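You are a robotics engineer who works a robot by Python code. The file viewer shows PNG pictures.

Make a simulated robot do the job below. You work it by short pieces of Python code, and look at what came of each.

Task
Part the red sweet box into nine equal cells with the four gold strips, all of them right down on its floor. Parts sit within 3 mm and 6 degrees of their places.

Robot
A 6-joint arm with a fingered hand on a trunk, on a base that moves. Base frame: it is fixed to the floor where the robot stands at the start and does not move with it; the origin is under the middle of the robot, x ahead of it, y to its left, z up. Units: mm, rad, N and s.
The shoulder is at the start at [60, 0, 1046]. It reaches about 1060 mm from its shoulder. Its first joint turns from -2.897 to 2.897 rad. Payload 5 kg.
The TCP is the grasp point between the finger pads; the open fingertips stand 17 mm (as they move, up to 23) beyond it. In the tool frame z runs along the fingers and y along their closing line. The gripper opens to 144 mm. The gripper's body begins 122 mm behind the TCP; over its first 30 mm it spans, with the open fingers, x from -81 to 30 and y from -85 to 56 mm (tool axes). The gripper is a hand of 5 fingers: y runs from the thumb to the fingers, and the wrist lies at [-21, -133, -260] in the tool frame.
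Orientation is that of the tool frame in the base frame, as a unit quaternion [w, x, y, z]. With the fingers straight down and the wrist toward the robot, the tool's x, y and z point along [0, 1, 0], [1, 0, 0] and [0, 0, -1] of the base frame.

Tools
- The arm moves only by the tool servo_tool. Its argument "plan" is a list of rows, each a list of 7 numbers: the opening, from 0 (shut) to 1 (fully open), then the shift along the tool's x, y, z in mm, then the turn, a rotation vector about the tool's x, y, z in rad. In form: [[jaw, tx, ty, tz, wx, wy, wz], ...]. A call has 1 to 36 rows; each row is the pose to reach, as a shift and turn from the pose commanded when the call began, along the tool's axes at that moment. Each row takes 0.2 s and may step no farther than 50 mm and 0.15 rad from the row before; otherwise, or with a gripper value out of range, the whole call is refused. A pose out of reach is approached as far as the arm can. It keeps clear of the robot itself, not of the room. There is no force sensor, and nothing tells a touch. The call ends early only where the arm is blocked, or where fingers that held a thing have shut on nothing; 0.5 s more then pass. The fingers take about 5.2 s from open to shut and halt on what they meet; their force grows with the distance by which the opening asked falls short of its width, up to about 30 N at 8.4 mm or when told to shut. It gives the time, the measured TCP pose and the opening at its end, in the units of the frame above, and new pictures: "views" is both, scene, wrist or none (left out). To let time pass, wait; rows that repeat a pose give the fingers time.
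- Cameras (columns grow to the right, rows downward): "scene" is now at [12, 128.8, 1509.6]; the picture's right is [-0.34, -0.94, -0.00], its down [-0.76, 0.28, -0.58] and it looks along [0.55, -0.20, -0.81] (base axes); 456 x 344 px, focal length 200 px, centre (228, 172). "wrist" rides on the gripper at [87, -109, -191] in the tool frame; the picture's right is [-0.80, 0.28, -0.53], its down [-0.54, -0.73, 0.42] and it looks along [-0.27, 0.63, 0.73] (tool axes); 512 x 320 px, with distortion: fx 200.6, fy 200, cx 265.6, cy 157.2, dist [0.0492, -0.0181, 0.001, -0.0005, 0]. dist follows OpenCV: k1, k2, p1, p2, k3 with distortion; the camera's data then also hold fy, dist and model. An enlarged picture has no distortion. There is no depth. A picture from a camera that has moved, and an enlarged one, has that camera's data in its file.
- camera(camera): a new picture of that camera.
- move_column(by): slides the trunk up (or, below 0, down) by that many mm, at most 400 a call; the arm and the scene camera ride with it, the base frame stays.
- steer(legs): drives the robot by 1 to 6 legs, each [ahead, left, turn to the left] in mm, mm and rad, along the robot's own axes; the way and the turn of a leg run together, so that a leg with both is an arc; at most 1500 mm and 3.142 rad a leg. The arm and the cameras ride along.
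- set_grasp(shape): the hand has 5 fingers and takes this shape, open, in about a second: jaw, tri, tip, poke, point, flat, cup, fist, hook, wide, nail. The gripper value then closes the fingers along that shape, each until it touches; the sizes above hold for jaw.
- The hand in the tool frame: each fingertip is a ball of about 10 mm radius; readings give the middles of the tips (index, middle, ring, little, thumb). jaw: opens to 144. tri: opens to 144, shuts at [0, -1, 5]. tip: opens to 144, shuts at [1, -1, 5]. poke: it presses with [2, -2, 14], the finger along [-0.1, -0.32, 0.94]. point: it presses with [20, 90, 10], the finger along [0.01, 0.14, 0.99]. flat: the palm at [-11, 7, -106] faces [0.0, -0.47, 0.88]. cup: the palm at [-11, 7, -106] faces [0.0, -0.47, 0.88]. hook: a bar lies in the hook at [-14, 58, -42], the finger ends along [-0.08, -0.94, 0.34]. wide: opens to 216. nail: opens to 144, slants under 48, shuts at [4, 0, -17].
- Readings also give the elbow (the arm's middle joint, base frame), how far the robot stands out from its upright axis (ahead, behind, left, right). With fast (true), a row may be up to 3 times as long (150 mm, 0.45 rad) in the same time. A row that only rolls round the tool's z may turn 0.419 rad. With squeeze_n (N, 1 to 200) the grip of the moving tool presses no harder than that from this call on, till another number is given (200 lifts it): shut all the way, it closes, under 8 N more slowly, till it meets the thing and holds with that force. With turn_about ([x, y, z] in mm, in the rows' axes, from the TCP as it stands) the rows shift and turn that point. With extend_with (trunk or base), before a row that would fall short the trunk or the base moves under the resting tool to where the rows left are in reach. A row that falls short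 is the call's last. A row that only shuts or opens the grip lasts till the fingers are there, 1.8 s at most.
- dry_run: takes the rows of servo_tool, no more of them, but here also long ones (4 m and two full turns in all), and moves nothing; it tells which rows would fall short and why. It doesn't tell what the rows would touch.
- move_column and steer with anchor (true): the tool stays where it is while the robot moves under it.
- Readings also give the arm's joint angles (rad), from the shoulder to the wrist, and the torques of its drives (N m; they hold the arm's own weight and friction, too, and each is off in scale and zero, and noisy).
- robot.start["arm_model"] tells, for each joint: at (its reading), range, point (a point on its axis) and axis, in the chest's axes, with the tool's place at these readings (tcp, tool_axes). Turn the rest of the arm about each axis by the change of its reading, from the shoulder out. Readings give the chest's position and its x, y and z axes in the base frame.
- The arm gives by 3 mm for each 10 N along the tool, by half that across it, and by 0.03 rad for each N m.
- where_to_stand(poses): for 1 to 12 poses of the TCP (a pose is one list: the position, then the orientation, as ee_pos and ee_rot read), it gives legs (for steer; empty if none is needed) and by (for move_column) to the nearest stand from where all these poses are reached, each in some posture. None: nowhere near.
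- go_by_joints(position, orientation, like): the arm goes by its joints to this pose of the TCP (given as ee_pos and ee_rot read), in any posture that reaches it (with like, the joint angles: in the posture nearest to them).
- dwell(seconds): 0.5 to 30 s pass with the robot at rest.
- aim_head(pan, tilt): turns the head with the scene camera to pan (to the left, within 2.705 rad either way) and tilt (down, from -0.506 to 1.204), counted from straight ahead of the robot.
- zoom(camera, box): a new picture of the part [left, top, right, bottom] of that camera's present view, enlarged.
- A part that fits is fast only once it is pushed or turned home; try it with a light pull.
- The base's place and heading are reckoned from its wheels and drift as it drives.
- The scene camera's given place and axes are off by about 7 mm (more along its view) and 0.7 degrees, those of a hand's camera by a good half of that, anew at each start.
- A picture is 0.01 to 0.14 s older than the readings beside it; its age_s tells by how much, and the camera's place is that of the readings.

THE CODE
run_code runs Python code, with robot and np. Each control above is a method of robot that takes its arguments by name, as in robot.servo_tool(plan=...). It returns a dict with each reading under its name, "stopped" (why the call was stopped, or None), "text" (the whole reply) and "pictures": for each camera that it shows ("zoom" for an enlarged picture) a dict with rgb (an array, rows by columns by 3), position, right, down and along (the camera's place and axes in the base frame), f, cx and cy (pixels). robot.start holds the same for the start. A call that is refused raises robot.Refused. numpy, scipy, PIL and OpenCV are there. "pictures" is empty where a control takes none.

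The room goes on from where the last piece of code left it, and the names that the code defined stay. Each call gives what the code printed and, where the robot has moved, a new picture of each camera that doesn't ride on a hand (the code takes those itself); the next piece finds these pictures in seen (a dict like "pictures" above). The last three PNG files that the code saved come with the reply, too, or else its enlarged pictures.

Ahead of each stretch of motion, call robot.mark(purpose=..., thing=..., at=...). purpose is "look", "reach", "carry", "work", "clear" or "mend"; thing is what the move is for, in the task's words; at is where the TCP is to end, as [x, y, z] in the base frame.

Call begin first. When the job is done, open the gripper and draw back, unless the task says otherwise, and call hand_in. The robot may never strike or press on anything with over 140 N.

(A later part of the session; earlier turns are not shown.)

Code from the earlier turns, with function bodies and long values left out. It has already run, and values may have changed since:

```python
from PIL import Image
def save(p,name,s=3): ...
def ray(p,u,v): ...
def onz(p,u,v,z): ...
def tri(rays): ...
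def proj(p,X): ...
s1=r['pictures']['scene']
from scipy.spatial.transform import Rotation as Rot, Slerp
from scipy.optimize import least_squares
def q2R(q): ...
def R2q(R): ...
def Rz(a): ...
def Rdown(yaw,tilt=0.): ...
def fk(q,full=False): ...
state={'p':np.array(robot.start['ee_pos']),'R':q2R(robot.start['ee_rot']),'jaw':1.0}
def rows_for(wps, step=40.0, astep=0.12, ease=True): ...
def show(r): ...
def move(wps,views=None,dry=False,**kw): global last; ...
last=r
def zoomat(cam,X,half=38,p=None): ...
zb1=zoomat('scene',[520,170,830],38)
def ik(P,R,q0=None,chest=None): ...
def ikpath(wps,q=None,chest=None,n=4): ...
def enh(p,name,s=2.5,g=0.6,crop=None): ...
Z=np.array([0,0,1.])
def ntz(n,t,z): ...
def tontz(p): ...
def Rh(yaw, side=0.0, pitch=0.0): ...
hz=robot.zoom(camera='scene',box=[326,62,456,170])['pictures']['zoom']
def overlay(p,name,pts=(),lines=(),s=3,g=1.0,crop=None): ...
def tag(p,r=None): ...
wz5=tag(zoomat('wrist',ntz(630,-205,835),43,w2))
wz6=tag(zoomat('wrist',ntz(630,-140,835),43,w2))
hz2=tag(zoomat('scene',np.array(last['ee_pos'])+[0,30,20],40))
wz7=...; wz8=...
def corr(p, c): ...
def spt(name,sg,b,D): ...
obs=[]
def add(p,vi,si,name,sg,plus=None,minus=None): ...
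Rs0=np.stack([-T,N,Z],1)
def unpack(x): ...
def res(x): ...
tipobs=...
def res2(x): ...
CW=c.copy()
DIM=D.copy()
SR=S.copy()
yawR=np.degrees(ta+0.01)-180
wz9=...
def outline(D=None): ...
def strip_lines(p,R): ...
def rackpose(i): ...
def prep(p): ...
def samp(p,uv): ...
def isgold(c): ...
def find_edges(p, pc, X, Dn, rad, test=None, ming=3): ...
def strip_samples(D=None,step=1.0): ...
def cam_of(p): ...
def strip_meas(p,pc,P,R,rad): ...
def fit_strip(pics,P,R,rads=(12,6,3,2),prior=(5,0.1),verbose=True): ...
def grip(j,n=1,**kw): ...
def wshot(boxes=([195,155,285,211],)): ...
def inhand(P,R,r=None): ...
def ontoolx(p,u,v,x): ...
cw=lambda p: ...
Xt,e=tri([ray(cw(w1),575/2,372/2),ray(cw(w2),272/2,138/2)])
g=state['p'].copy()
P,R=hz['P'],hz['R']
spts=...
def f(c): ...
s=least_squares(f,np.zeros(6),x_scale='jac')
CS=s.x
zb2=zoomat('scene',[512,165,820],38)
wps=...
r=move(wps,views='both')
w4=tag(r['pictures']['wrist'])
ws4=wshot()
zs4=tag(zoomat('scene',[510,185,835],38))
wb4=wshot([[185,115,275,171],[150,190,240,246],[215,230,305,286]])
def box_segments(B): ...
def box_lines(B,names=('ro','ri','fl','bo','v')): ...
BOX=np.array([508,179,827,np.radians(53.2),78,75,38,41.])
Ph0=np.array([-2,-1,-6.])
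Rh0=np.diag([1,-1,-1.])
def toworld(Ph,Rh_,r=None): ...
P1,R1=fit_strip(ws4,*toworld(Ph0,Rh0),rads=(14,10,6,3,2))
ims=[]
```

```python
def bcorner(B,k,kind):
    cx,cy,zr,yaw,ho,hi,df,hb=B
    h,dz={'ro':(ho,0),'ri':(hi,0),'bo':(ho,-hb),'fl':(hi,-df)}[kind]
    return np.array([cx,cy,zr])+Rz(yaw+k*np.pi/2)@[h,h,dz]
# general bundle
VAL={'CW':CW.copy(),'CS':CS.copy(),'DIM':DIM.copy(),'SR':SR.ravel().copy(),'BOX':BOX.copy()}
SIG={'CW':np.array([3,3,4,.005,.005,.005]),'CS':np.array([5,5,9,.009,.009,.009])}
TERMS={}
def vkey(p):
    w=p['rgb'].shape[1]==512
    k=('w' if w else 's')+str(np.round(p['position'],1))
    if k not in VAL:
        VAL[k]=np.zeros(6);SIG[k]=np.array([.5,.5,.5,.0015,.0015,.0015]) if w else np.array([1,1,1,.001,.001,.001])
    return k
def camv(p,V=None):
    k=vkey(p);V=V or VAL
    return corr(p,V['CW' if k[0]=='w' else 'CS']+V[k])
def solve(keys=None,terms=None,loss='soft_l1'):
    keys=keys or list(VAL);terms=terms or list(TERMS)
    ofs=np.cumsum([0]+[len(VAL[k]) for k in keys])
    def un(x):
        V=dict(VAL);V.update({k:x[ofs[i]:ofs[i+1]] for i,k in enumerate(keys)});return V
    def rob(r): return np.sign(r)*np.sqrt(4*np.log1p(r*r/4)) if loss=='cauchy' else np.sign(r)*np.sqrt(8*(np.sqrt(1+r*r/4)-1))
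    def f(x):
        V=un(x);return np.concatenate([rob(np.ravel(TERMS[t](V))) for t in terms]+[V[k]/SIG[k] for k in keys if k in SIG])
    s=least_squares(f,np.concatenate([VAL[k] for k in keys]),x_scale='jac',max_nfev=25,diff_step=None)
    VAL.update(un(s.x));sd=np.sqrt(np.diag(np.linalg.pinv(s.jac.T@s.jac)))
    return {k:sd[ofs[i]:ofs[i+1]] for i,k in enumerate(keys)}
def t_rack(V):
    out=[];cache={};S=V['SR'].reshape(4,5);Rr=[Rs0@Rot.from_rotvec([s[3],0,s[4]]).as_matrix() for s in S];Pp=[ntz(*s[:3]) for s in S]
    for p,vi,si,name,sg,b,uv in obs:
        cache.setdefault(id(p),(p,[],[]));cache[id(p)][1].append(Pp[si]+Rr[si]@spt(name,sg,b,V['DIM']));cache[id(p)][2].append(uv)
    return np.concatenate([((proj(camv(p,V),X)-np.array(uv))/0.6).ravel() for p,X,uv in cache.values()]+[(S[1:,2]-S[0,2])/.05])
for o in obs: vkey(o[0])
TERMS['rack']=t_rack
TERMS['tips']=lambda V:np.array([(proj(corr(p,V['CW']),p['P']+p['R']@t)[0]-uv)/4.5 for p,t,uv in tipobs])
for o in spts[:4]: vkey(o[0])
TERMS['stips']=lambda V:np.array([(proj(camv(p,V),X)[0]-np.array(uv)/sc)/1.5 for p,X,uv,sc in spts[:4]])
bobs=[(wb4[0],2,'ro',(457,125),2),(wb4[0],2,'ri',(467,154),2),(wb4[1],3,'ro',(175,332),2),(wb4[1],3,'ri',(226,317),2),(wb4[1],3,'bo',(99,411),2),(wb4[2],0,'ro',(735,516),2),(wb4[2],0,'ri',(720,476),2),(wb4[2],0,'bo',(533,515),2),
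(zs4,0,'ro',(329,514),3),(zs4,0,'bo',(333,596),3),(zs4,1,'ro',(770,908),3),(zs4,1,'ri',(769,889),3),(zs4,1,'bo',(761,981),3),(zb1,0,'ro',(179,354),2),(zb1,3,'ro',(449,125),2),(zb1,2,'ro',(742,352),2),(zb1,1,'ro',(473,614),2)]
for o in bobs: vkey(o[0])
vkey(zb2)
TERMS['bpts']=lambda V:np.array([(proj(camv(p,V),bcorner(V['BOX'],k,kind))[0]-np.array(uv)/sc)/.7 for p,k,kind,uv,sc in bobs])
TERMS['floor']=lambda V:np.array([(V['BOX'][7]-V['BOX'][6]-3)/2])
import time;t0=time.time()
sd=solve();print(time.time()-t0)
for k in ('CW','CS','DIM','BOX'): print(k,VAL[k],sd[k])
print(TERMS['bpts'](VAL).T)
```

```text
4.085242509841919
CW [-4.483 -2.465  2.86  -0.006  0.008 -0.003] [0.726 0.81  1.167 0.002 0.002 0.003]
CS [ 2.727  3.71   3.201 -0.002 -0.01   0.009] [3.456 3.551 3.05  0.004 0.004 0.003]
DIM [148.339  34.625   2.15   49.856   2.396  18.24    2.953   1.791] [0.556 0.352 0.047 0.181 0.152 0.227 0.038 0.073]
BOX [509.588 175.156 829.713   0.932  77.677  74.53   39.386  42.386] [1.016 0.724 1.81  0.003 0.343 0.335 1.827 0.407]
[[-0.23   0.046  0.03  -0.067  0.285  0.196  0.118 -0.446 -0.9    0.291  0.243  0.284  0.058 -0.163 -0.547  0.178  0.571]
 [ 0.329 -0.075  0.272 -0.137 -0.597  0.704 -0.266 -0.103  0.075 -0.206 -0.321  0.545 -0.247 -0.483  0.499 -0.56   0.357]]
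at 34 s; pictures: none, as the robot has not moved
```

```python
def sync():
    global CW,CS,DIM,SR,BOX
    CW,CS,DIM,BOX=[VAL[k].copy() for k in ('CW','CS','DIM','BOX')];SR=VAL['SR'].reshape(4,5).copy()
sync()
def cam_of(p): return camv(p)
def box_pts(B,spec):
    # spec rows: kind(0 ro,1 ri,2 fl,3 bo), side k, s in -1..1
    cx,cy,zr,yaw,ho,hi,df,hb=B
    kd=spec[:,0].astype(int);h=np.array([ho,hi,hi,ho])[kd];dz=np.array([0,0,-df,-hb])[kd];a=yaw+spec[:,1]*np.pi/2
    e1=np.stack([np.cos(a),np.sin(a),0*a],1);e2=np.stack([-np.sin(a),np.cos(a),0*a],1)
    return np.array([cx,cy,zr])+e1*h[:,None]+e2*(h*spec[:,2])[:,None]+Z*dz[:,None],e2,e1
def box_term(p,rad=2,key='BOX',kinds=(0,1,2,3),sig=0.5):
    pc=camv(p);B=VAL[key]
    spec=np.array([(kd,k,s) for kd in kinds for k in range(4) for s in np.linspace(-.95,.95,30)])
    X,Dn,E=box_pts(B,spec);face=((pc['position']-X)*E).sum(1)
    ok=(spec[:,0]<2)|((spec[:,0]==2)&(face<-30))|((spec[:,0]==3)&(face>30))
    spec,X,Dn,E=spec[ok],X[ok],Dn[ok],E[ok]
    outd=proj(pc,X+E)-proj(pc,X)
    def test(i,uv,nr):
        s=np.sign(outd[i]@nr);ci,co=samp(p,np.array([uv-s*nr*1.3,uv+s*nr*1.3]));kd=spec[i,0]
        wh=lambda c:c[2]/(c[0]+1)>.72 and c[0]>80
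        if kd==0: return wh(ci) and ci[2]>co[2]+15
        if kd==1: return wh(co) and co[1]>ci[1]+10 and ci[2]/(ci[0]+1)>.65
        if kd==2: return ci[2]/(ci[0]+1)>.7 and co[2]/(co[0]+1)>.7 and abs(ci[0]-co[0])<25
        return ci[1]/(ci[0]+1)<.5 and co[1]/(co[0]+1)>.6
    i,uv,nr=find_edges(p,pc,X,Dn,rad,test,ming=2.5);sp=spec[i]
    fn=lambda V:((proj(camv(p,V),box_pts(V[key],sp)[0])-uv)*nr).sum(1)/np.where(sp[:,0]==2,3*sig,sig) if len(sp) else np.zeros(1)
    fn.sp=sp;return fn
def pose6(P,R): return np.r_[P,Rot.from_matrix(R).as_rotvec()]
def unpose(x): return x[:3],Rot.from_rotvec(x[3:]).as_matrix()
def strip_term(p,key,rad=2,sig=0.4):
    Xl,uv,nr,i,b=strip_meas(p,camv(p),*unpose(VAL[key]),rad)
    D0=DIM.copy();X0=strip_samples()[0][i];J=[]
    for k in range(8):
        D=D0.copy();D[k]+=.01;d=(strip_samples(D)[0][i]-X0)/.01
        if k==2: d=d+[0,b/2,0]
        J.append(d)
    J=np.stack(J,-1)
    def fn(V):
        if not len(i): return np.zeros(1)
        P,R=unpose(V[key]);return ((proj(camv(p,V),P+(Xl+J@(V['DIM']-D0))@R.T)-uv)*nr).sum(1)/sig
    return fn
for n,p in [('b0',wb4[0]),('b1',wb4[1]),('b2',wb4[2]),('b3',zs4),('b4',zb1),('b5',zb2)]:
    TERMS[n]=box_term(p);print(n,np.bincount(TERMS[n].sp[:,0].astype(int)))
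P1,R1=fit_strip(ws4,P1,R1,rads=(10,6,3,2));VAL['H1']=pose6(P1,R1)
TERMS['h1w']=strip_term(ws4[0],'H1');TERMS['h1s']=strip_term(zs4,'H1',4);print(len(TERMS['h1s'](VAL)))
sd=solve();sync()
for k in ('CW','CS','DIM','BOX','H1'): print(k,VAL[k],sd[k])
print({t:round(float(np.sqrt(np.mean(TERMS[t](VAL)**2))),2) for t in TERMS})
def inbox(P,R,key='BOX'):
    B=VAL[key];Rb=Rz(B[3]);return Rb.T@(P-B[:3]),Rb.T@R
P1,R1=unpose(VAL['H1']);print(inhand(P1,R1),inbox(P1,R1))
overlay(cam_of(ws4[0]),'z1.png',[],strip_lines(P1,R1)+box_lines(BOX),g=.7)
overlay(cam_of(wb4[2]),'z2.png',[],box_lines(BOX),s=2,g=.7)
overlay(cam_of(zs4),'z3.png',[],strip_lines(P1,R1)+box_lines(BOX),g=.7,s=6,crop=(600,700,1400,1400))
```

```text
b0 [36 36  9]
b1 [20 21  0  1]
b2 [27 28  0  7]
b3 [86 92 35 55]
b4 [120 120  54  59]
b5 [120 120  54  59]
n [115] med 0.05 shift [-0.498  0.112 -0.774] rot [-0.272 -0.003 -0.557]
20
CW [-4.375 -2.348  3.894 -0.006  0.008 -0.002] [0.653 0.666 0.946 0.002 0.002 0.002]
CS [-0.579  2.292  3.498 -0.005 -0.007  0.007] [1.798 1.397 2.062 0.001 0.002 0.002]
DIM [148.397  35.269   2.161  49.806   2.618  18.525   2.928   1.838] [0.368 0.285 0.046 0.13  0.036 0.208 0.036 0.068]
BOX [508.705 175.056 828.205   0.931  77.881  74.72   40.123  43.688] [0.741 0.696 1.277 0.003 0.195 0.187 0.218 0.175]
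H1 [522.698 200.722 884.667   0.035   0.004  -0.703] [0.734 0.696 1.186 0.004 0.003 0.003]
{'rack': 0.92, 'tips': 1.33, 'stips': 0.37, 'bpts': 0.92, 'floor': 0.28, 'b0': 0.32, 'b1': 0.34, 'b2': 0.35, 'b3': 0.62, 'b4': 0.4, 'b5': 0.51, 'h1w': 0.48, 'h1s': 0.38}
(array([-3.373, -0.641, -4.151]), array([[ 0.998,  0.06 ,  0.009],
       [ 0.06 , -0.998,  0.031],
       [ 0.011, -0.03 , -0.999]])) (array([28.942,  4.106, 56.461]), array([[-0.063,  0.998, -0.031],
       [-0.998, -0.063, -0.014],
       [-0.015,  0.03 ,  0.999]]))
at 34 s; pictures: z1.png, z2.png, z3.png
```

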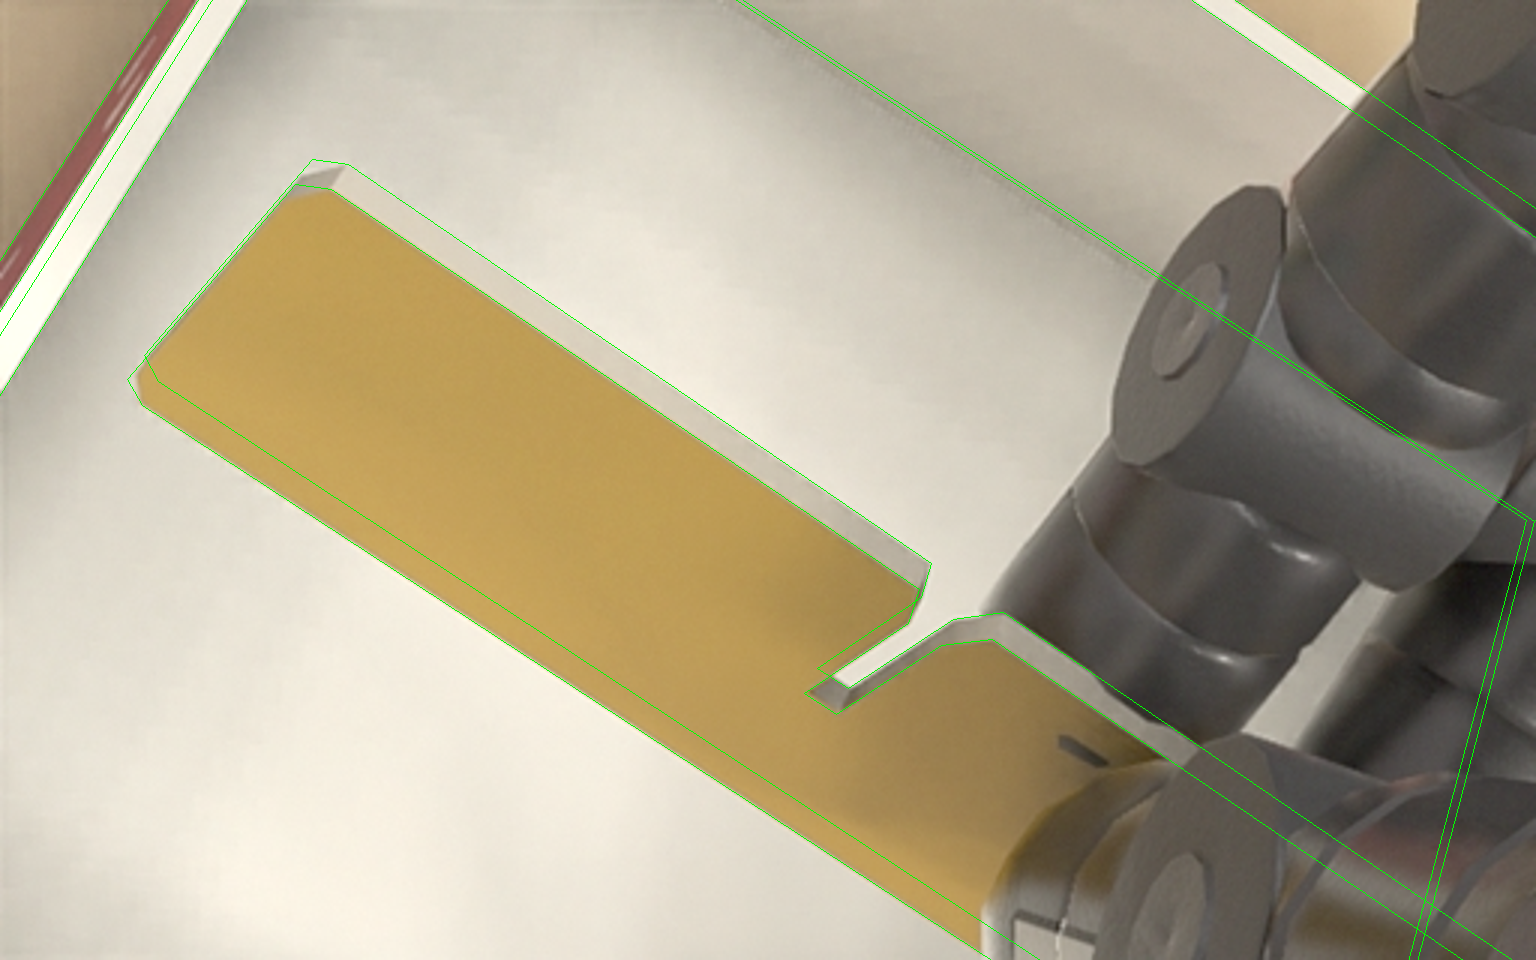

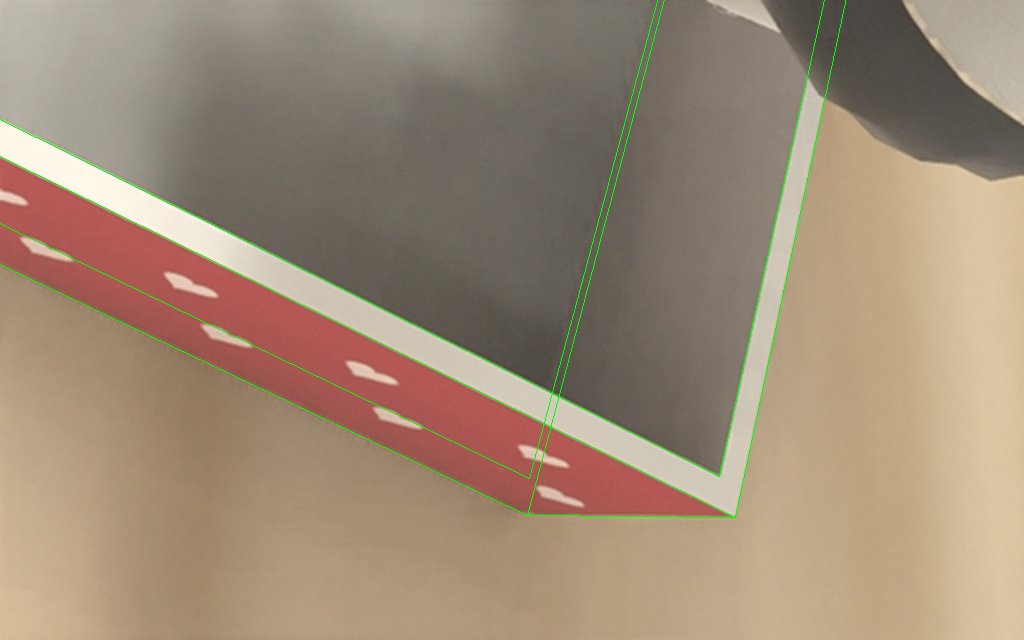

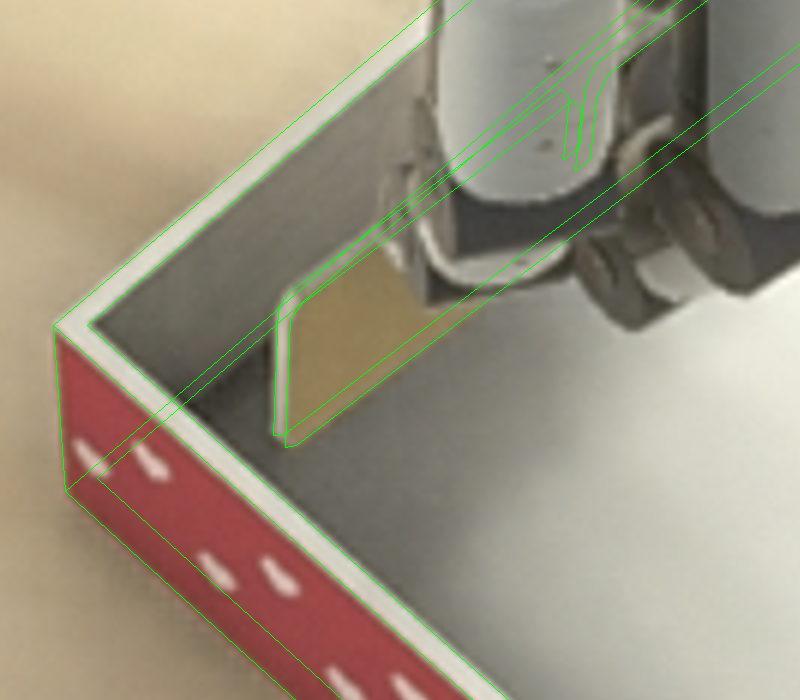

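```python
def spt(name,sg,b,D):
    L,H,th,P,w,sd,m,c,ch,md=D
    a,h={'e':(L/2-c,0),'e2':(L/2,-ch),'e3':(L/2,-H+ch),'e4':(L/2-c,-H),'mo':(P/2+m,0),'mi':(P/2-m,0),'so':(P/2+w/2,-sd),'si':(P/2-w/2,-sd)}[name]
    return np.array([sg*a,b*th/2,h])
def outline(D=None):
    L,H,th,P,w,sd,m,c,ch,MD=DIM if D is None else D
    h=[(P/2-m,0),(P/2-w/2,-MD),(P/2-w/2,-sd),(P/2+w/2,-sd),(P/2+w/2,-MD),(P/2+m,0),(L/2-c,0),(L/2,-ch),(L/2,-H+ch),(L/2-c,-H)]
    return np.array(h+[(-a,b) for a,b in h[::-1]]+h[:1])
def strip_term(p,key,rad=2,sig=0.4,pose=None,rack=False):
    pose=pose or (lambda V:unpose(V[key]))
    Xl,uv,nr,i,b=strip_meas(p,camv(p),*pose(VAL),rad)
    if rack:
        ok=(Xl[:,2]>-20)|(abs(Xl[:,0])>58);Xl,uv,nr,i=Xl[ok],uv[ok],nr[ok],i[ok]
    D0=DIM.copy();X0=strip_samples()[0][i];J=[]
    for k in range(len(D0)):
        D=D0.copy();D[k]+=.01;d=(strip_samples(D)[0][i]-X0)/.01
        if k==2: d=d+[0,b/2,0]
        J.append(d)
    J=np.stack(J,-1)
    def fn(V):
        if not len(i): return np.zeros(1)
        P,R=pose(V);return ((proj(camv(p,V),P+(Xl+J@(V['DIM']-D0))@R.T)-uv)*nr).sum(1)/sig
    return fn
VAL['DIM']=np.r_[VAL['DIM'],3.5,4.0];sync()
def rp(i): return lambda V:(ntz(*V['SR'][5*i:5*i+3]),Rs0@Rot.from_rotvec([V['SR'][5*i+3],0,V['SR'][5*i+4]]).as_matrix())
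for it in range(2):
    TERMS['h1w']=strip_term(ws4[0],'H1');TERMS['h1s']=strip_term(zs4,'H1',2)
    if it:
        for n,p,ii in [('5',wz5,(0,1,2,3)),('6',wz6,(0,1,2,3)),('7',wz7,(0,1,2)),('8',wz8,(0,1)),('9',wz9,(0,))]:
            for i in ii: TERMS['r%s_%d'%(n,i)]=strip_term(p,None,1.5,pose=rp(i),rack=True)
    sd=solve();sync()
    for k in ('CW','CS','DIM','BOX','H1'): print(k,VAL[k],sd[k])
print(SR)
print({t:round(float(np.sqrt(np.mean(TERMS[t](VAL)**2))),2) for t in TERMS})
P1,R1=unpose(VAL['H1']);print(inhand(P1,R1),inbox(P1,R1))
```

```text
CW [-4.78  -2.519  3.392 -0.007  0.009 -0.002] [0.656 0.661 0.94  0.002 0.002 0.002]
CS [-0.738  1.903  4.074 -0.005 -0.006  0.007] [1.791 1.377 2.029 0.001 0.002 0.002]
DIM [148.167  35.757   2.146  49.842   2.616  18.293   2.944   1.67    3.6     3.409] [0.359 0.285 0.045 0.128 0.036 0.2   0.037 0.06  0.155 0.267]
BOX [509.254 175.103 828.615   0.93   77.839  74.68   40.086  43.631] [0.731 0.696 1.259 0.003 0.191 0.183 0.217 0.174]
H1 [523.55  200.916 885.54    0.026   0.007  -0.703] [0.732 0.694 1.179 0.004 0.003 0.003]
CW [-5.407 -2.546  2.765 -0.006  0.011 -0.003] [0.589 0.612 0.855 0.002 0.001 0.002]
CS [-0.757  1.723  3.421 -0.005 -0.007  0.007] [1.749 1.328 1.767 0.001 0.002 0.002]
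DIM [148.358  35.843   2.105  49.859   2.635  18.331   2.945   1.686   3.661   3.861] [0.287 0.143 0.036 0.097 0.015 0.158 0.033 0.034 0.099 0.143]
BOX [509.788 175.139 828.473   0.93   77.938  74.776  40.12   43.649] [0.643 0.64  1.172 0.003 0.159 0.153 0.21  0.162]
H1 [524.103 200.954 885.367   0.025   0.008  -0.703] [0.637 0.63  1.096 0.002 0.002 0.003]
[[ 655.04  -184.342  826.135   -0.001   -0.001]
 [ 619.152 -184.241  826.116    0.      -0.001]
 [ 583.263 -184.218  826.138    0.001   -0.001]
 [ 547.373 -184.181  826.149    0.001   -0.001]]
{'rack': 0.76, 'tips': 1.35, 'stips': 0.44, 'bpts': 0.92, 'floor': 0.26, 'b0': 0.32, 'b1': 0.34, 'b2': 0.34, 'b3': 0.62, 'b4': 0.4, 'b5': 0.51, 'h1w': 0.36, 'h1s': 0.21, 'r5_0': 0.4, 'r5_1': 0.58, 'r5_2': 0.7, 'r5_3': 0.53, 'r6_0': 0.49, 'r6_1': 0.57, 'r6_2': 0.56, 'r6_3': 0.75, 'r7_0': 1.22, 'r7_1': 0.56, 'r7_2': 0.48, 'r8_0': 0.6, 'r8_1': 0.42, 'r9_0': 0.57}
(array([-2.391, -1.67 , -4.856]), array([[ 0.998,  0.061,  0.01 ],
       [ 0.06 , -0.998,  0.021],
       [ 0.011, -0.02 , -1.   ]])) (array([29.253,  3.957, 56.894]), array([[-0.062,  0.998, -0.021],
       [-0.998, -0.063, -0.015],
       [-0.016,  0.02 ,  1.   ]]))
at 34 s; pictures: none, as the robot has not moved
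```

```python
RL=np.array([[0,1,0],[-1,0,0],[0,0,1.]])
def frombox(Pb,Rb,key='BOX'):
    B=VAL[key];return B[:3]+Rz(B[3])@np.array(Pb,float),Rz(B[3])@Rb
def target(cur,des):
    # commanded tool pose that takes the held thing from cur to des
    dR=des[1]@cur[1].T;return des[0]+dR@(state['p']-cur[0]),dR@state['R']
def relrep(P,R,Rref,key='BOX'):
    p,r=inbox(P,R,key);return p,np.degrees(Rot.from_matrix(Rref.T@r).as_rotvec())
cnt=[0]
def look(guess,Rref,name='z',wboxes=None,extra=(),freebox=False,rads=(8,5,3,2),scene=True):
    # pictures of strip + box by both cameras; returns strip pose in the frame in which the box is known
    cnt[0]+=1;key='L%d'%cnt[0]
    w=tag(robot.camera(camera='wrist')['pictures']['wrist'])
    ws=wshot(wboxes) if wboxes else wshot()
    uv=proj(camv(w),np.array([bcorner(BOX,k,'ro') for k in range(4)]));lo=np.maximum(uv.min(0)-6,0);hi=np.minimum(uv.max(0)+6,[512,320])
    wb=wshot([[float(lo[0]),float(lo[1]),float(hi[0]),float(hi[1])]])
    pics=ws+wb
    if scene: zs=tag(zoomat('scene',BOX[:3]+[0,0,5],38));pics=pics+[zs]
    vk=list({vkey(p) for p in pics});bk='BOX'
    for rad in (4,2):
        tb=[]
        for i,p in enumerate(pics): TERMS['%sb%d'%(key,i)]=box_term(p,rad);tb.append('%sb%d'%(key,i))
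        solve(vk,tb)
    print('view corr',[(k[0],VAL[k][:3].round(1),np.degrees(VAL[k][3:]).round(2)) for k in vk],'box n/rms',[(len(TERMS[t](VAL)),round(float(np.sqrt(np.mean(TERMS[t](VAL)**2))),2)) for t in tb])
    P,R=fit_strip(ws,*guess,rads=rads);VAL[key]=pose6(P,R)
    print('wrist only',*relrep(P,R,Rref))
    for rad in (3,1.5):
        ts=[]
        for i,p in enumerate(pics): TERMS['%ss%d'%(key,i)]=strip_term(p,key,rad);ts.append('%ss%d'%(key,i))
        sd=solve([key],ts,loss='cauchy')
    P,R=unpose(VAL[key].copy())
    print('all',*relrep(P,R,Rref),'sd',sd[key][:3].round(2),np.degrees(sd[key][3:]).round(2),[(len(TERMS[t](VAL)),round(float(np.sqrt(np.mean(TERMS[t](VAL)**2))),2)) for t in ts])
    ph,rh=inhand(P,R);print('in hand',ph,np.degrees(Rot.from_matrix(rh@Rh0.T).as_rotvec()))
    L=strip_lines(P,R)+box_lines(BOX,('ri','fl'))+sum([strip_lines(*e) for e in extra],[])
    overlay(camv(ws[0]),name+'1.png',[],L,g=.7,s=2.5);overlay(camv(wb[0]),name+'2.png',[],[],g=.7,s=2.5)
    if scene: overlay(camv(zs),name+'3.png',[],[],g=.7,s=2.5)
    look.pics=pics;look.key=key
    return P,R
pt,Rt=target((P1,R1),frombox([24.93,0,40],RL))
r=move([(pt+[0,0,6],Rt,0,8),(pt,Rt,0,6)]);print(r['fingertips'])
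P1,R1=look(frombox([24.93,0,40],RL),RL)
```

```text
{'stopped': None, 'clock': 34.9, 'ee_pos': [526.6, 191.3, 863.5], 'ee_rot': [0.013, 0.959, -0.285, 0.001], 'opening': 0.0, 'joint angles': [-0.552, 0.846, 0.0, 1.499, -0.796, 1.702, 2.316], 'joint torques': [-0.37, -32.37, -0.38, -9.2, -0.71, 1.22, 0.08], 'trunk travel left (down, up)': [-585.0, 5.0]}
err [0.763 0.204 0.292] [0.02  0.349 0.1  ]
[[9.0, 7.9, 6.0], [-15.5, 7.7, 5.1], [-39.0, 5.9, -0.1], [-61.0, 6.9, -18.1], [0.1, -10.8, 4.9]]
view corr [('s', array([ 0.1, -0.1, -0.5]), array([ 0.04, -0.  , -0.05])), ('w', array([ 0.3, -1. ,  0.2]), array([ 0.05, -0.02,  0.03]))] box n/rms [(32, 0.4), (243, 0.44), (260, 0.59)]
n [119] med 0.07 shift [ 1.132 -1.104 -1.781] rot [ 0.02   0.051 -0.16 ]
wrist only [23.826 -1.132 38.219] [ 0.02   0.051 -0.16 ]
all [23.96  -1.184 38.419] [-0.026  0.08  -0.185] sd [0.05 0.04 0.1 ] [0.04 0.08 0.05] [(119, 0.75), (118, 1.25), (7, 1.21)]
in hand [-2.535 -1.034 -3.442] [ 1.353 -0.66   3.795]
at 35 s; pictures: scene, z1.png, z2.png, z3.png
```

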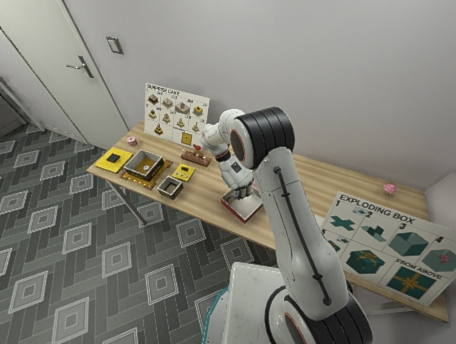

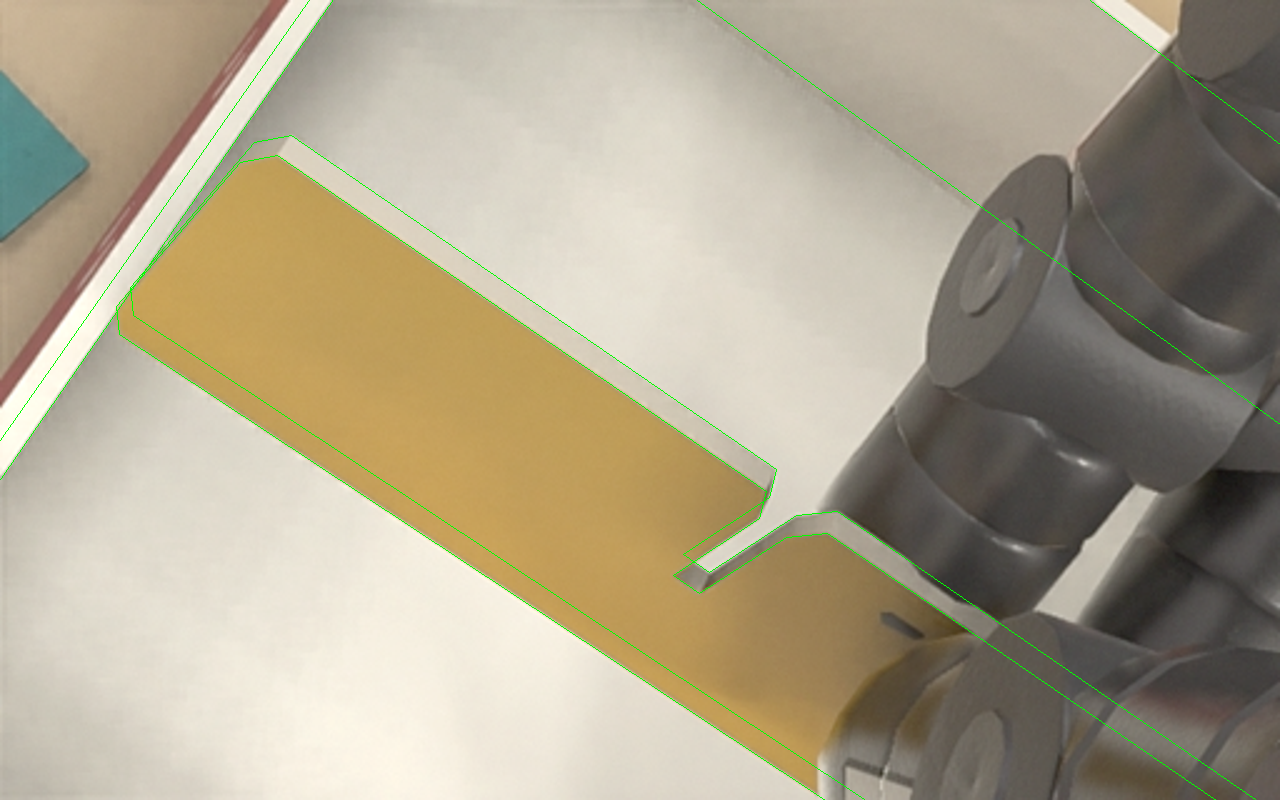

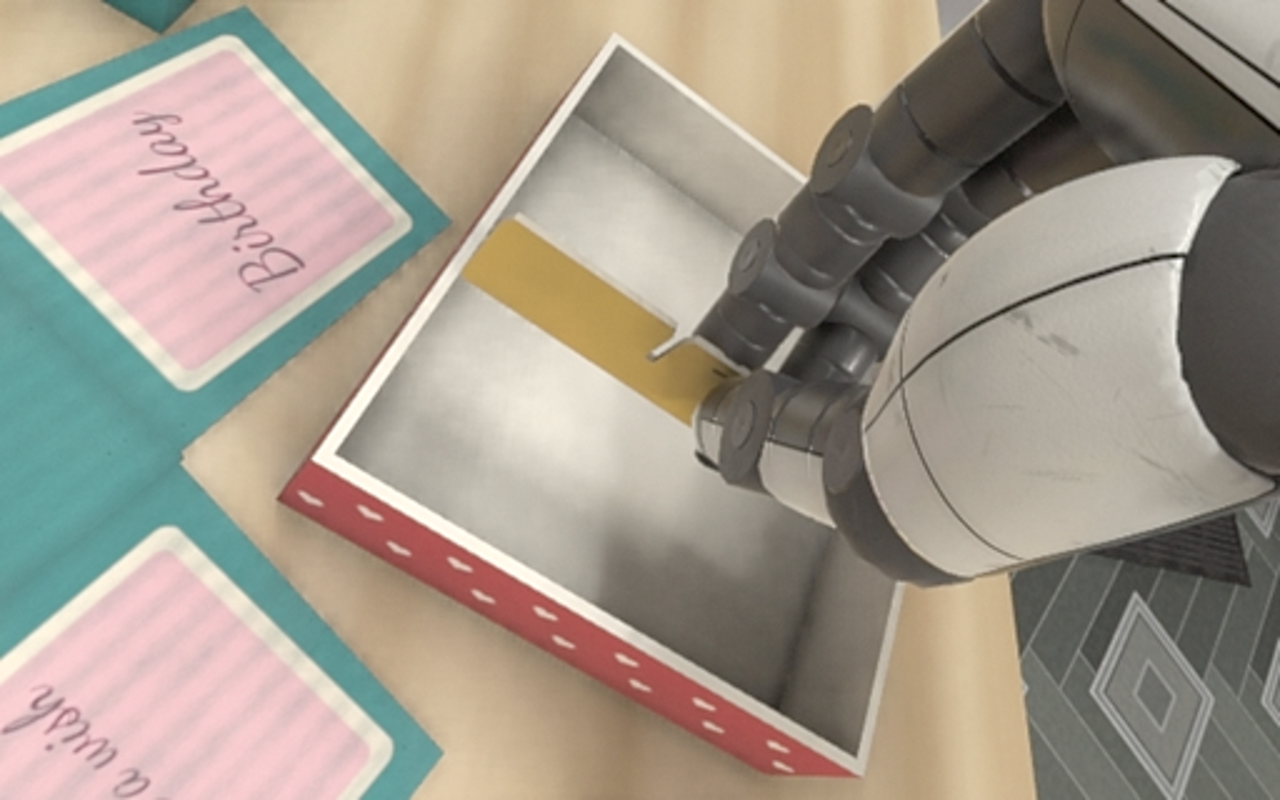

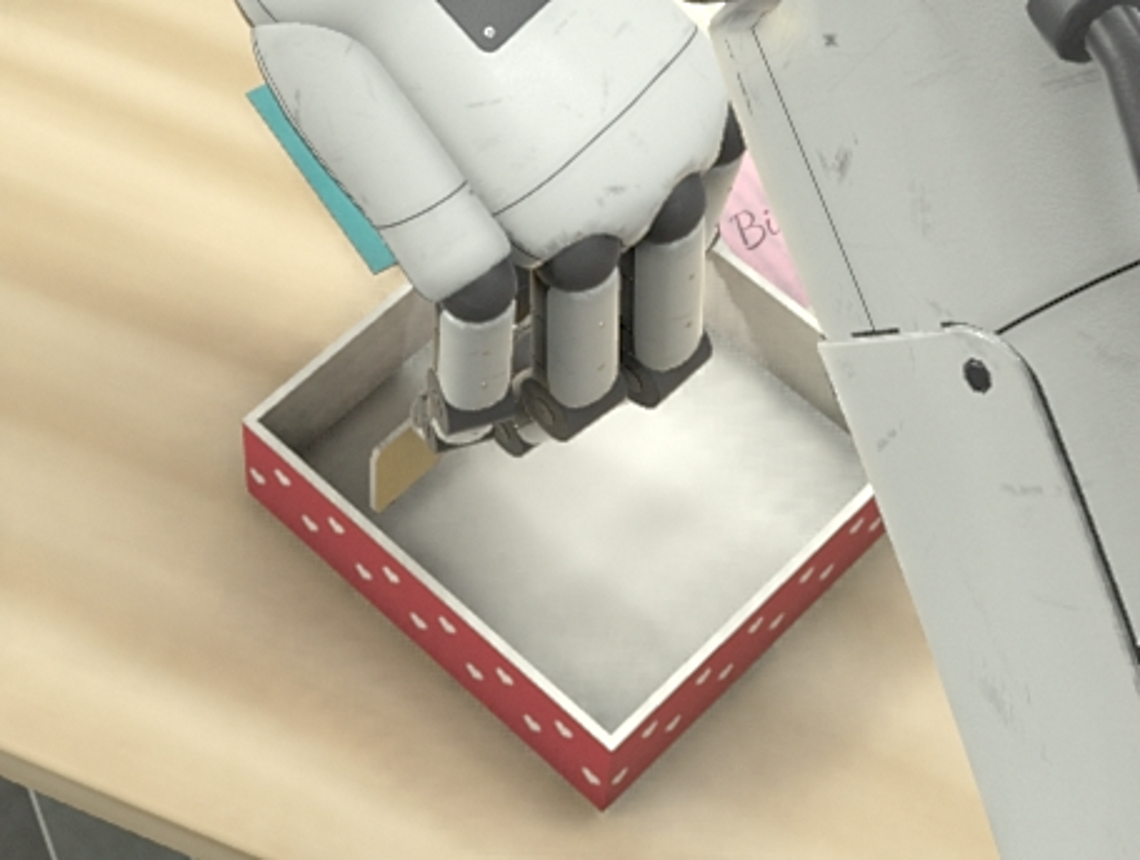

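```python
def zs_(h): return -BOX[6]+DIM[1]+h   # strip-top height (box frame) with its bottom h over the floor
pa,Rt=target((P1,R1),frombox([24.93,0,37],RL));pb,_=target((P1,R1),frombox([24.93,0,30],RL));pc_,_=target((P1,R1),frombox([24.93,0,zs_(3)],RL))
r=move([(pa,Rt,0,2),(pb,Rt,0,3.5),(pc_,Rt,0,7)]);print(r['fingertips'])
P1,R1=look(frombox([24.93,0,zs_(3)],RL),RL)
```

```text
{'stopped': None, 'clock': 37.0, 'ee_pos': [525.2, 193.0, 823.1], 'ee_rot': [0.012, 0.958, -0.286, 0.002], 'opening': 0.0, 'joint angles': [-0.553, 0.923, 0.0, 1.478, -0.768, 1.63, 2.365], 'joint torques': [0.21, -34.0, -0.32, -8.85, -0.69, 1.32, 0.11], 'trunk travel left (down, up)': [-585.0, 5.0]}
err [-0.282  0.418 -0.415] [ 0.123  0.284 -0.226]
[[8.5, 8.2, 6.0], [-15.5, 7.7, 5.1], [-39.0, 5.9, -0.1], [-61.0, 6.9, -18.1], [0.1, -10.8, 4.9]]
view corr [('w', array([ 0.2, -1.5,  0.3]), array([0.05, 0.08, 0.12])), ('s', array([-0.1, -0.5, -0.1]), array([0.04, 0.05, 0.04]))] box n/rms [(16, 0.32), (216, 0.47), (190, 0.66)]
n [117] med 0.13 shift [ 0.3   -1.562 -1.717] rot [ 0.493  3.319 -2.369]
wrist only [23.368 -0.3   -2.994] [ 0.493  3.319 -2.369]
all [23.336 -0.242 -3.096] [ 0.468  3.179 -2.313] sd [0.09 0.05 0.15] [0.05 0.11 0.07] [(117, 1.17), (103, 0.44), (1, 0.0)]
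in hand [-1.421  0.158 -2.289] [ 1.784 -3.84   5.749]
at 37 s; pictures: scene, z1.png, z2.png, z3.png
```

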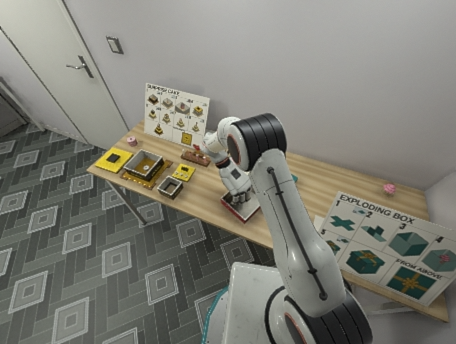

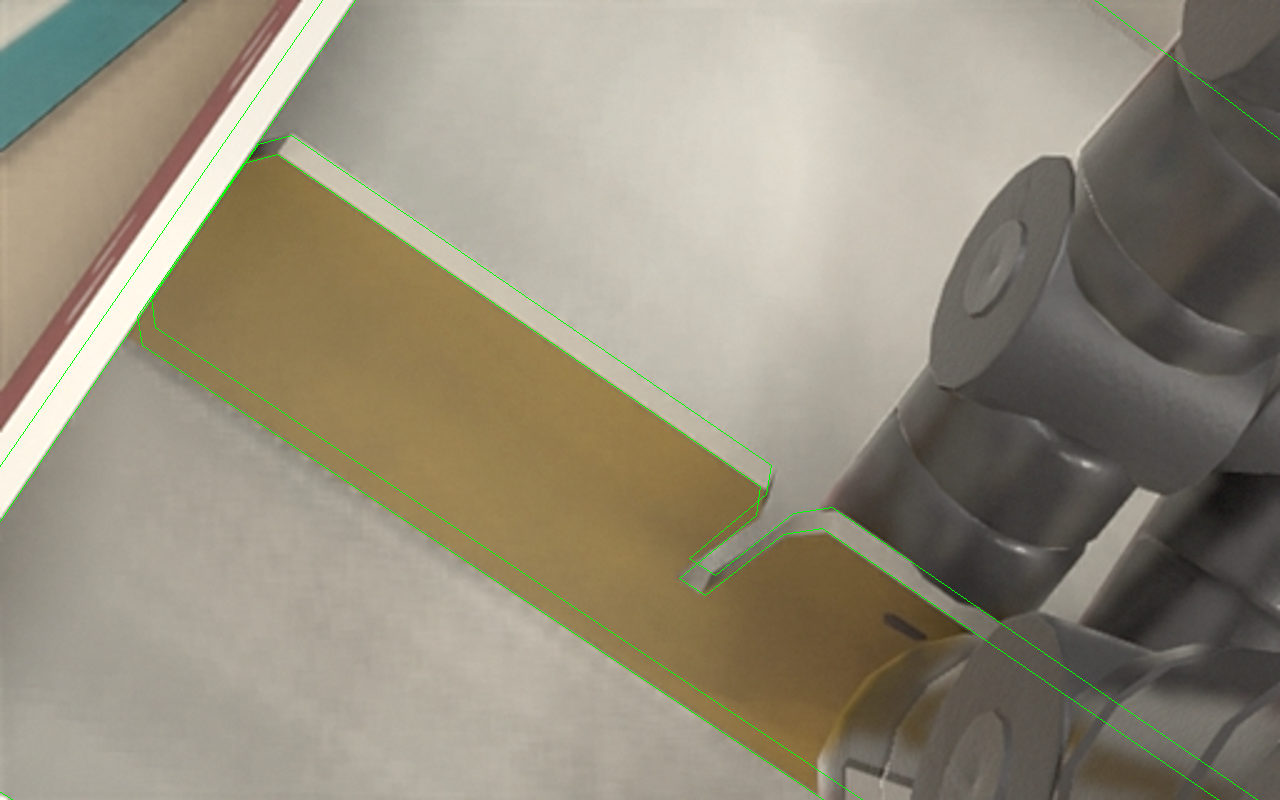

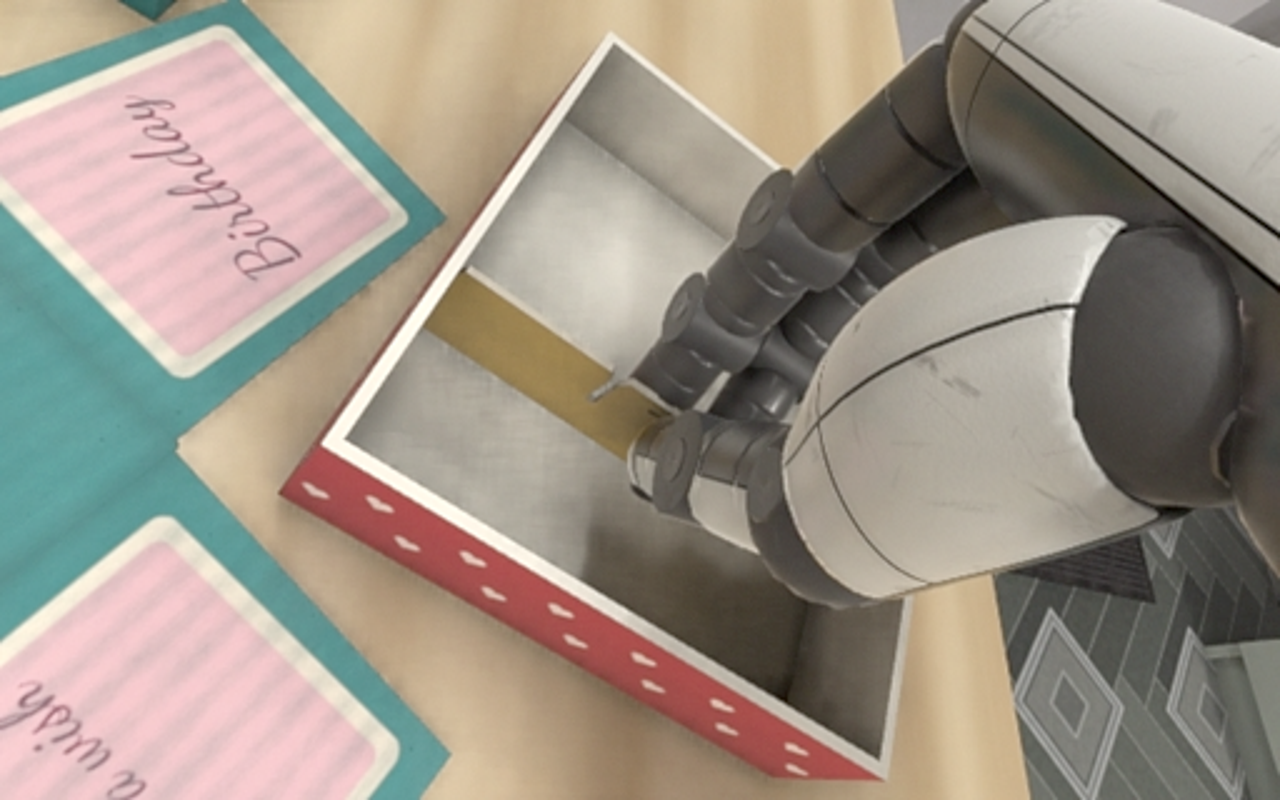

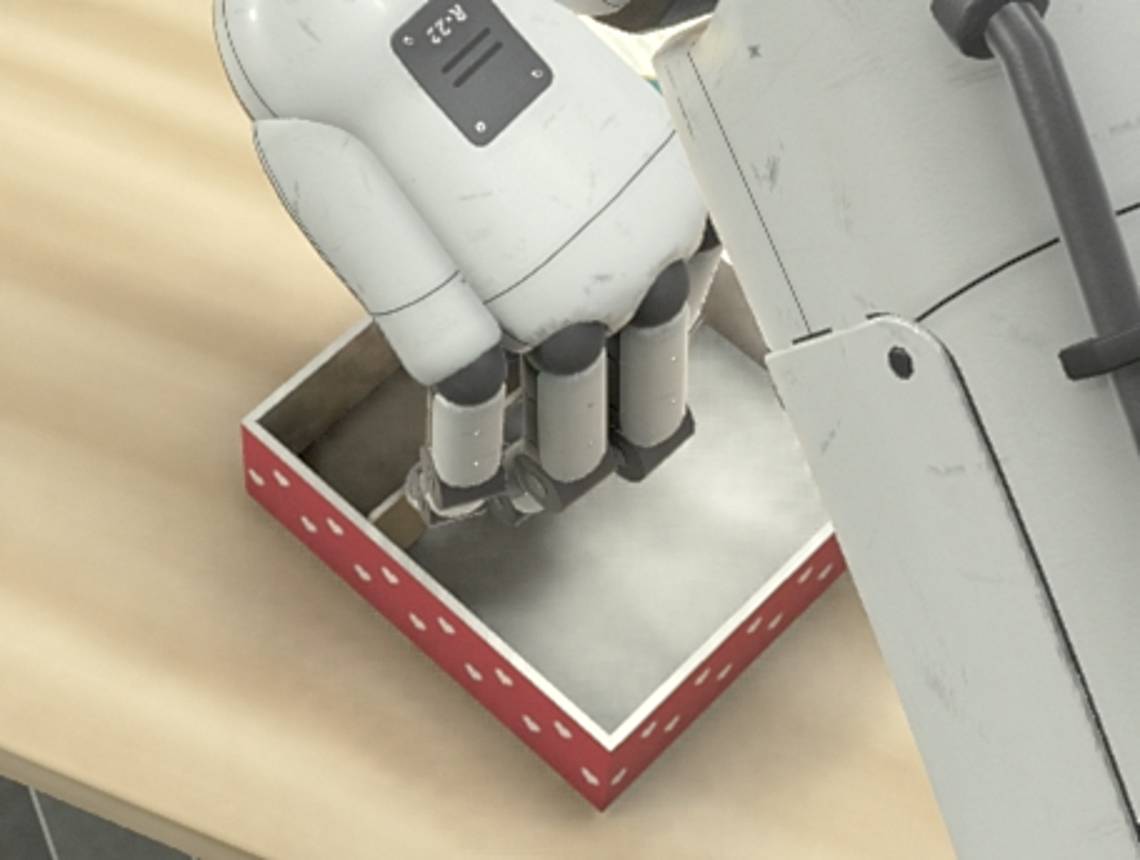

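```python
BOFF=np.zeros(3)
def boxof(V,ok): 
    B=V['BOX'].copy()
    if ok: B[[0,1,3]]+=V[ok]
    return B
def curbox():
    B=VAL['BOX'].copy();B[[0,1,3]]+=BOFF;return B
def sync():
    global CW,CS,DIM,SR,BOX
    CW,CS,DIM=[VAL[k].copy() for k in ('CW','CS','DIM')];SR=VAL['SR'].reshape(4,5).copy();BOX=curbox()
def inbox(P,R,key=None):
    B=BOX;Rb=Rz(B[3]);return Rb.T@(P-B[:3]),Rb.T@R
def frombox(Pb,Rb,key=None):
    B=BOX;return B[:3]+Rz(B[3])@np.array(Pb,float),Rz(B[3])@Rb
_box_term=box_term
def box_term2(p,rad,ok):
    VAL['_B']=boxof(VAL,ok);fn=_box_term(p,rad,key='_B');del VAL['_B']
    return lambda V:fn({**V,'_B':boxof(V,ok)})
def rim_visible(pc,X,margin=0.5):
    Rb=Rz(BOX[3]);x=(X-BOX[:3])@Rb;c=(pc['position']-BOX[:3])@Rb
    inside=(np.abs(x[:,:2]).max(1)<BOX[4]+3)&(x[:,2]<0)
    y=x+(c-x)*(-x[:,2]/(c[2]-x[:,2]))[:,None]
    return ~inside|(np.abs(y[:,:2]).max(1)<BOX[5]-margin-1.0)
def hand_visible(p,pc,X):
    if 'P' not in p: return np.ones(len(X),bool)
    x=(X-p['P'])@p['R'];c=(pc['position']-p['P'])@p['R'];t=p['tips'];balls=[]
    for k in range(4):
        dip=t[k]+[0,14,-21];pip=np.array([t[k][0],max(dip[1]+10,36),dip[2]-23]);mcp=np.array([t[k][0],45,-90])
        balls+=[(a+(b-a)*s,10.3) for a,b in ((t[k],dip),(dip,pip),(pip,mcp)) for s in (0,.33,.66)]
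    ip=t[4]+[0,-15,-28];mp=np.array([0,-52,-55]);cm=np.array([0,-45,-110])
    balls+=[(t[4]+(ip-t[4])*s,11.5) for s in (0,.33,.66,1)]+[(ip+(mp-ip)*s,12.5) for s in (.33,.66,1)]+[(mp+(cm-mp)*s,19) for s in (.2,.5,.8,1)]
    ok=np.ones(len(X),bool);d=c-x;d/=np.linalg.norm(d,axis=1)[:,None]
    for b,rr in balls:
        v=b-x;s=(v*d).sum(1);ok&=~((s>0)&(np.linalg.norm(v-d*s[:,None],axis=1)<rr))
    return ok
def strip_meas(p,pc,P,R,rad):
    Xl,Dl,Il=strip_samples();sc=p['rgb'].shape[1]!=512
    b=np.sign((pc['position']-P)@R[:,1]);Xl=Xl+[0,b*DIM[2]/2,0]
    X=P+Xl@R.T;ins=proj(pc,X+0.5*Il@R.T)-proj(pc,X);vis=rim_visible(pc,X)&hand_visible(p,pc,X)
    def test(i,uv,nr):
        if not vis[i]: return False
        s=np.sign(ins[i]@nr);c=samp(p,np.array([uv+s*nr*2.0,uv-s*nr*(1.3 if sc else 1.7)]))
        sat=(c[:,0]-c[:,2])/(c[:,0]+1e-3)
        return sat[0]>(0.3 if sc else 0.42) and c[0,1]/c[0,0]>.6 and sat[0]-sat[1]>0.06 and sat[1]<0.56
    i,uv,nr=find_edges(p,pc,X,Dl@R.T,rad,test)
    return Xl[i],uv,nr,i,b
def look(guess,Rref,name='z',wboxes=None,extra=(),rads=(8,5,3,2),scene=True,floor=False,reuse=False):
    global BOFF
    cnt[0]+=1;key='L%d'%cnt[0];ok='B%d'%cnt[0]
    if reuse: pics=look.pics
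    else:
        w=tag(robot.camera(camera='wrist')['pictures']['wrist'])
        ws=wshot(wboxes) if wboxes else wshot()
        uv=proj(camv(w),np.array([bcorner(BOX,k,'ro') for k in range(4)]));lo=np.maximum(uv.min(0)-6,0);hi=np.minimum(uv.max(0)+6,[512,320])
        pics=ws+wshot([[float(lo[0]),float(lo[1]),float(hi[0]),float(hi[1])]])+[tag(zoomat('scene',BOX[:3]+[0,0,5],38))]
    ws=pics[:-2]
    vk=list({vkey(p) for p in pics});VAL[ok]=BOFF.copy();b0=BOFF.copy()
    TERMS[key+'bp']=lambda V:(V[ok]-b0)/np.array([1,1,.01])
    for rad in (5,2):
        tb=[key+'bp']
        for i,p in enumerate(pics): TERMS['%sb%d'%(key,i)]=box_term2(p,rad,ok);tb.append('%sb%d'%(key,i))
        solve(vk+[ok],tb,loss='cauchy' if rad<3 else 'soft_l1')
    BOFF=VAL[ok].copy();sync()
    rep=lambda ts:[(len(TERMS[t](VAL)),round(float(np.sqrt(np.mean(TERMS[t](VAL)**2))),2)) for t in ts]
    print('box off',BOFF,'view',[(k[0],VAL[k][:3].round(1),np.degrees(VAL[k][3:]).round(2)) for k in vk],rep(tb[1:]))
    look.pics=pics;look.key=key
    if guess is not None:
        P,R=fit_strip(ws,*guess,rads=rads,prior=(3,.03));VAL[key]=pose6(P,R)
        print('wrist only',*relrep(P,R,Rref))
        def fl(V):
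            P,R=unpose(V[key]);h=0 if R[2,2]<0 else -V['DIM'][1]
            return np.array([((P+R@[a,0,h])[2]-(V['BOX'][2]-V['BOX'][6]))/.1 for a in (-70,70)]*4)
        for rad in (3,1.5):
            ts=[]
            for i,p in enumerate(pics): TERMS['%ss%d'%(key,i)]=strip_term(p,key,rad);ts.append('%ss%d'%(key,i))
            sd=solve([key],ts,loss='cauchy')
        P,R=unpose(VAL[key].copy())
        print('all',*relrep(P,R,Rref),'sd',sd[key][:3].round(2),np.degrees(sd[key][3:]).round(2),rep(ts))
        if floor:
            TERMS[key+'fl']=fl;solve([key],ts+[key+'fl']);P,R=unpose(VAL[key].copy());print('on floor',*relrep(P,R,Rref),rep(ts))
        ph,rh=inhand(P,R);print('in hand',ph,np.degrees(Rot.from_matrix(rh@Rh0.T).as_rotvec()))
        extra=list(extra)+[(P,R)]
    L=box_lines(BOX,('ri','fl'))+sum([strip_lines(*e) for e in extra],[])
    overlay(camv(ws[0]),name+'1.png',[],L,g=.7,s=2);overlay(camv(pics[-2]),name+'2.png',[],[],g=.7,s=2)
    overlay(camv(pics[-1]),name+'3.png',[],[],g=.7,s=2)
    if guess is not None: return P,R
for t in [t for t in TERMS if t.startswith('L2')]: del TERMS[t]
del VAL['L2']
P1,R1=look(frombox([24.93,0,zs_(3)],RL),RL,reuse=True);print(zs_(0))
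```

```text
Traceback (most recent call last):
  File "code36", line 89, in <module>
    P1,R1=look(frombox([24.93,0,zs_(3)],RL),RL,reuse=True);print(zs_(0))
          ~~~~^^^^^^^^^^^^^^^^^^^^^^^^^^^^^^^^^^^^^^^^^^^^
  File "code36", line 50, in look
    if reuse: pics=look.pics
                   ^^^^^^^^^
AttributeError: 'function' object has no attribute 'pics'
at 37 s; pictures: none, as the robot has not moved
```

```python
P1,R1=look(frombox([24.93,0,zs_(3)],RL),RL);print(zs_(0))
```

```text
box off [0.199 0.916 0.002] view [('w', array([ 0.3, -0.5, -0.2]), array([0.09, 0.04, 0.02])), ('s', array([-0.5, -0.6, -0.3]), array([ 0.05,  0.02, -0.04]))] [(16, 0.34), (215, 0.45), (189, 0.52)]
n [89] med 0.04 shift [ 0.154  0.303 -0.263] rot [-0.081  0.557 -0.66 ]
wrist only [24.379 -0.596 -1.539] [-0.08   0.557 -0.786]
all [24.414 -0.596 -1.49 ] [-0.103  0.385 -0.683] sd [0.15 0.08 0.24] [0.12 0.18 0.12] [(89, 0.46), (89, 0.66), (11, 0.72)]
in hand [-1.374 -1.739 -3.937] [ 1.138 -1.044  4.02 ]
-4.276418191421143
at 37 s; pictures: z1.png, z2.png, z3.png
```

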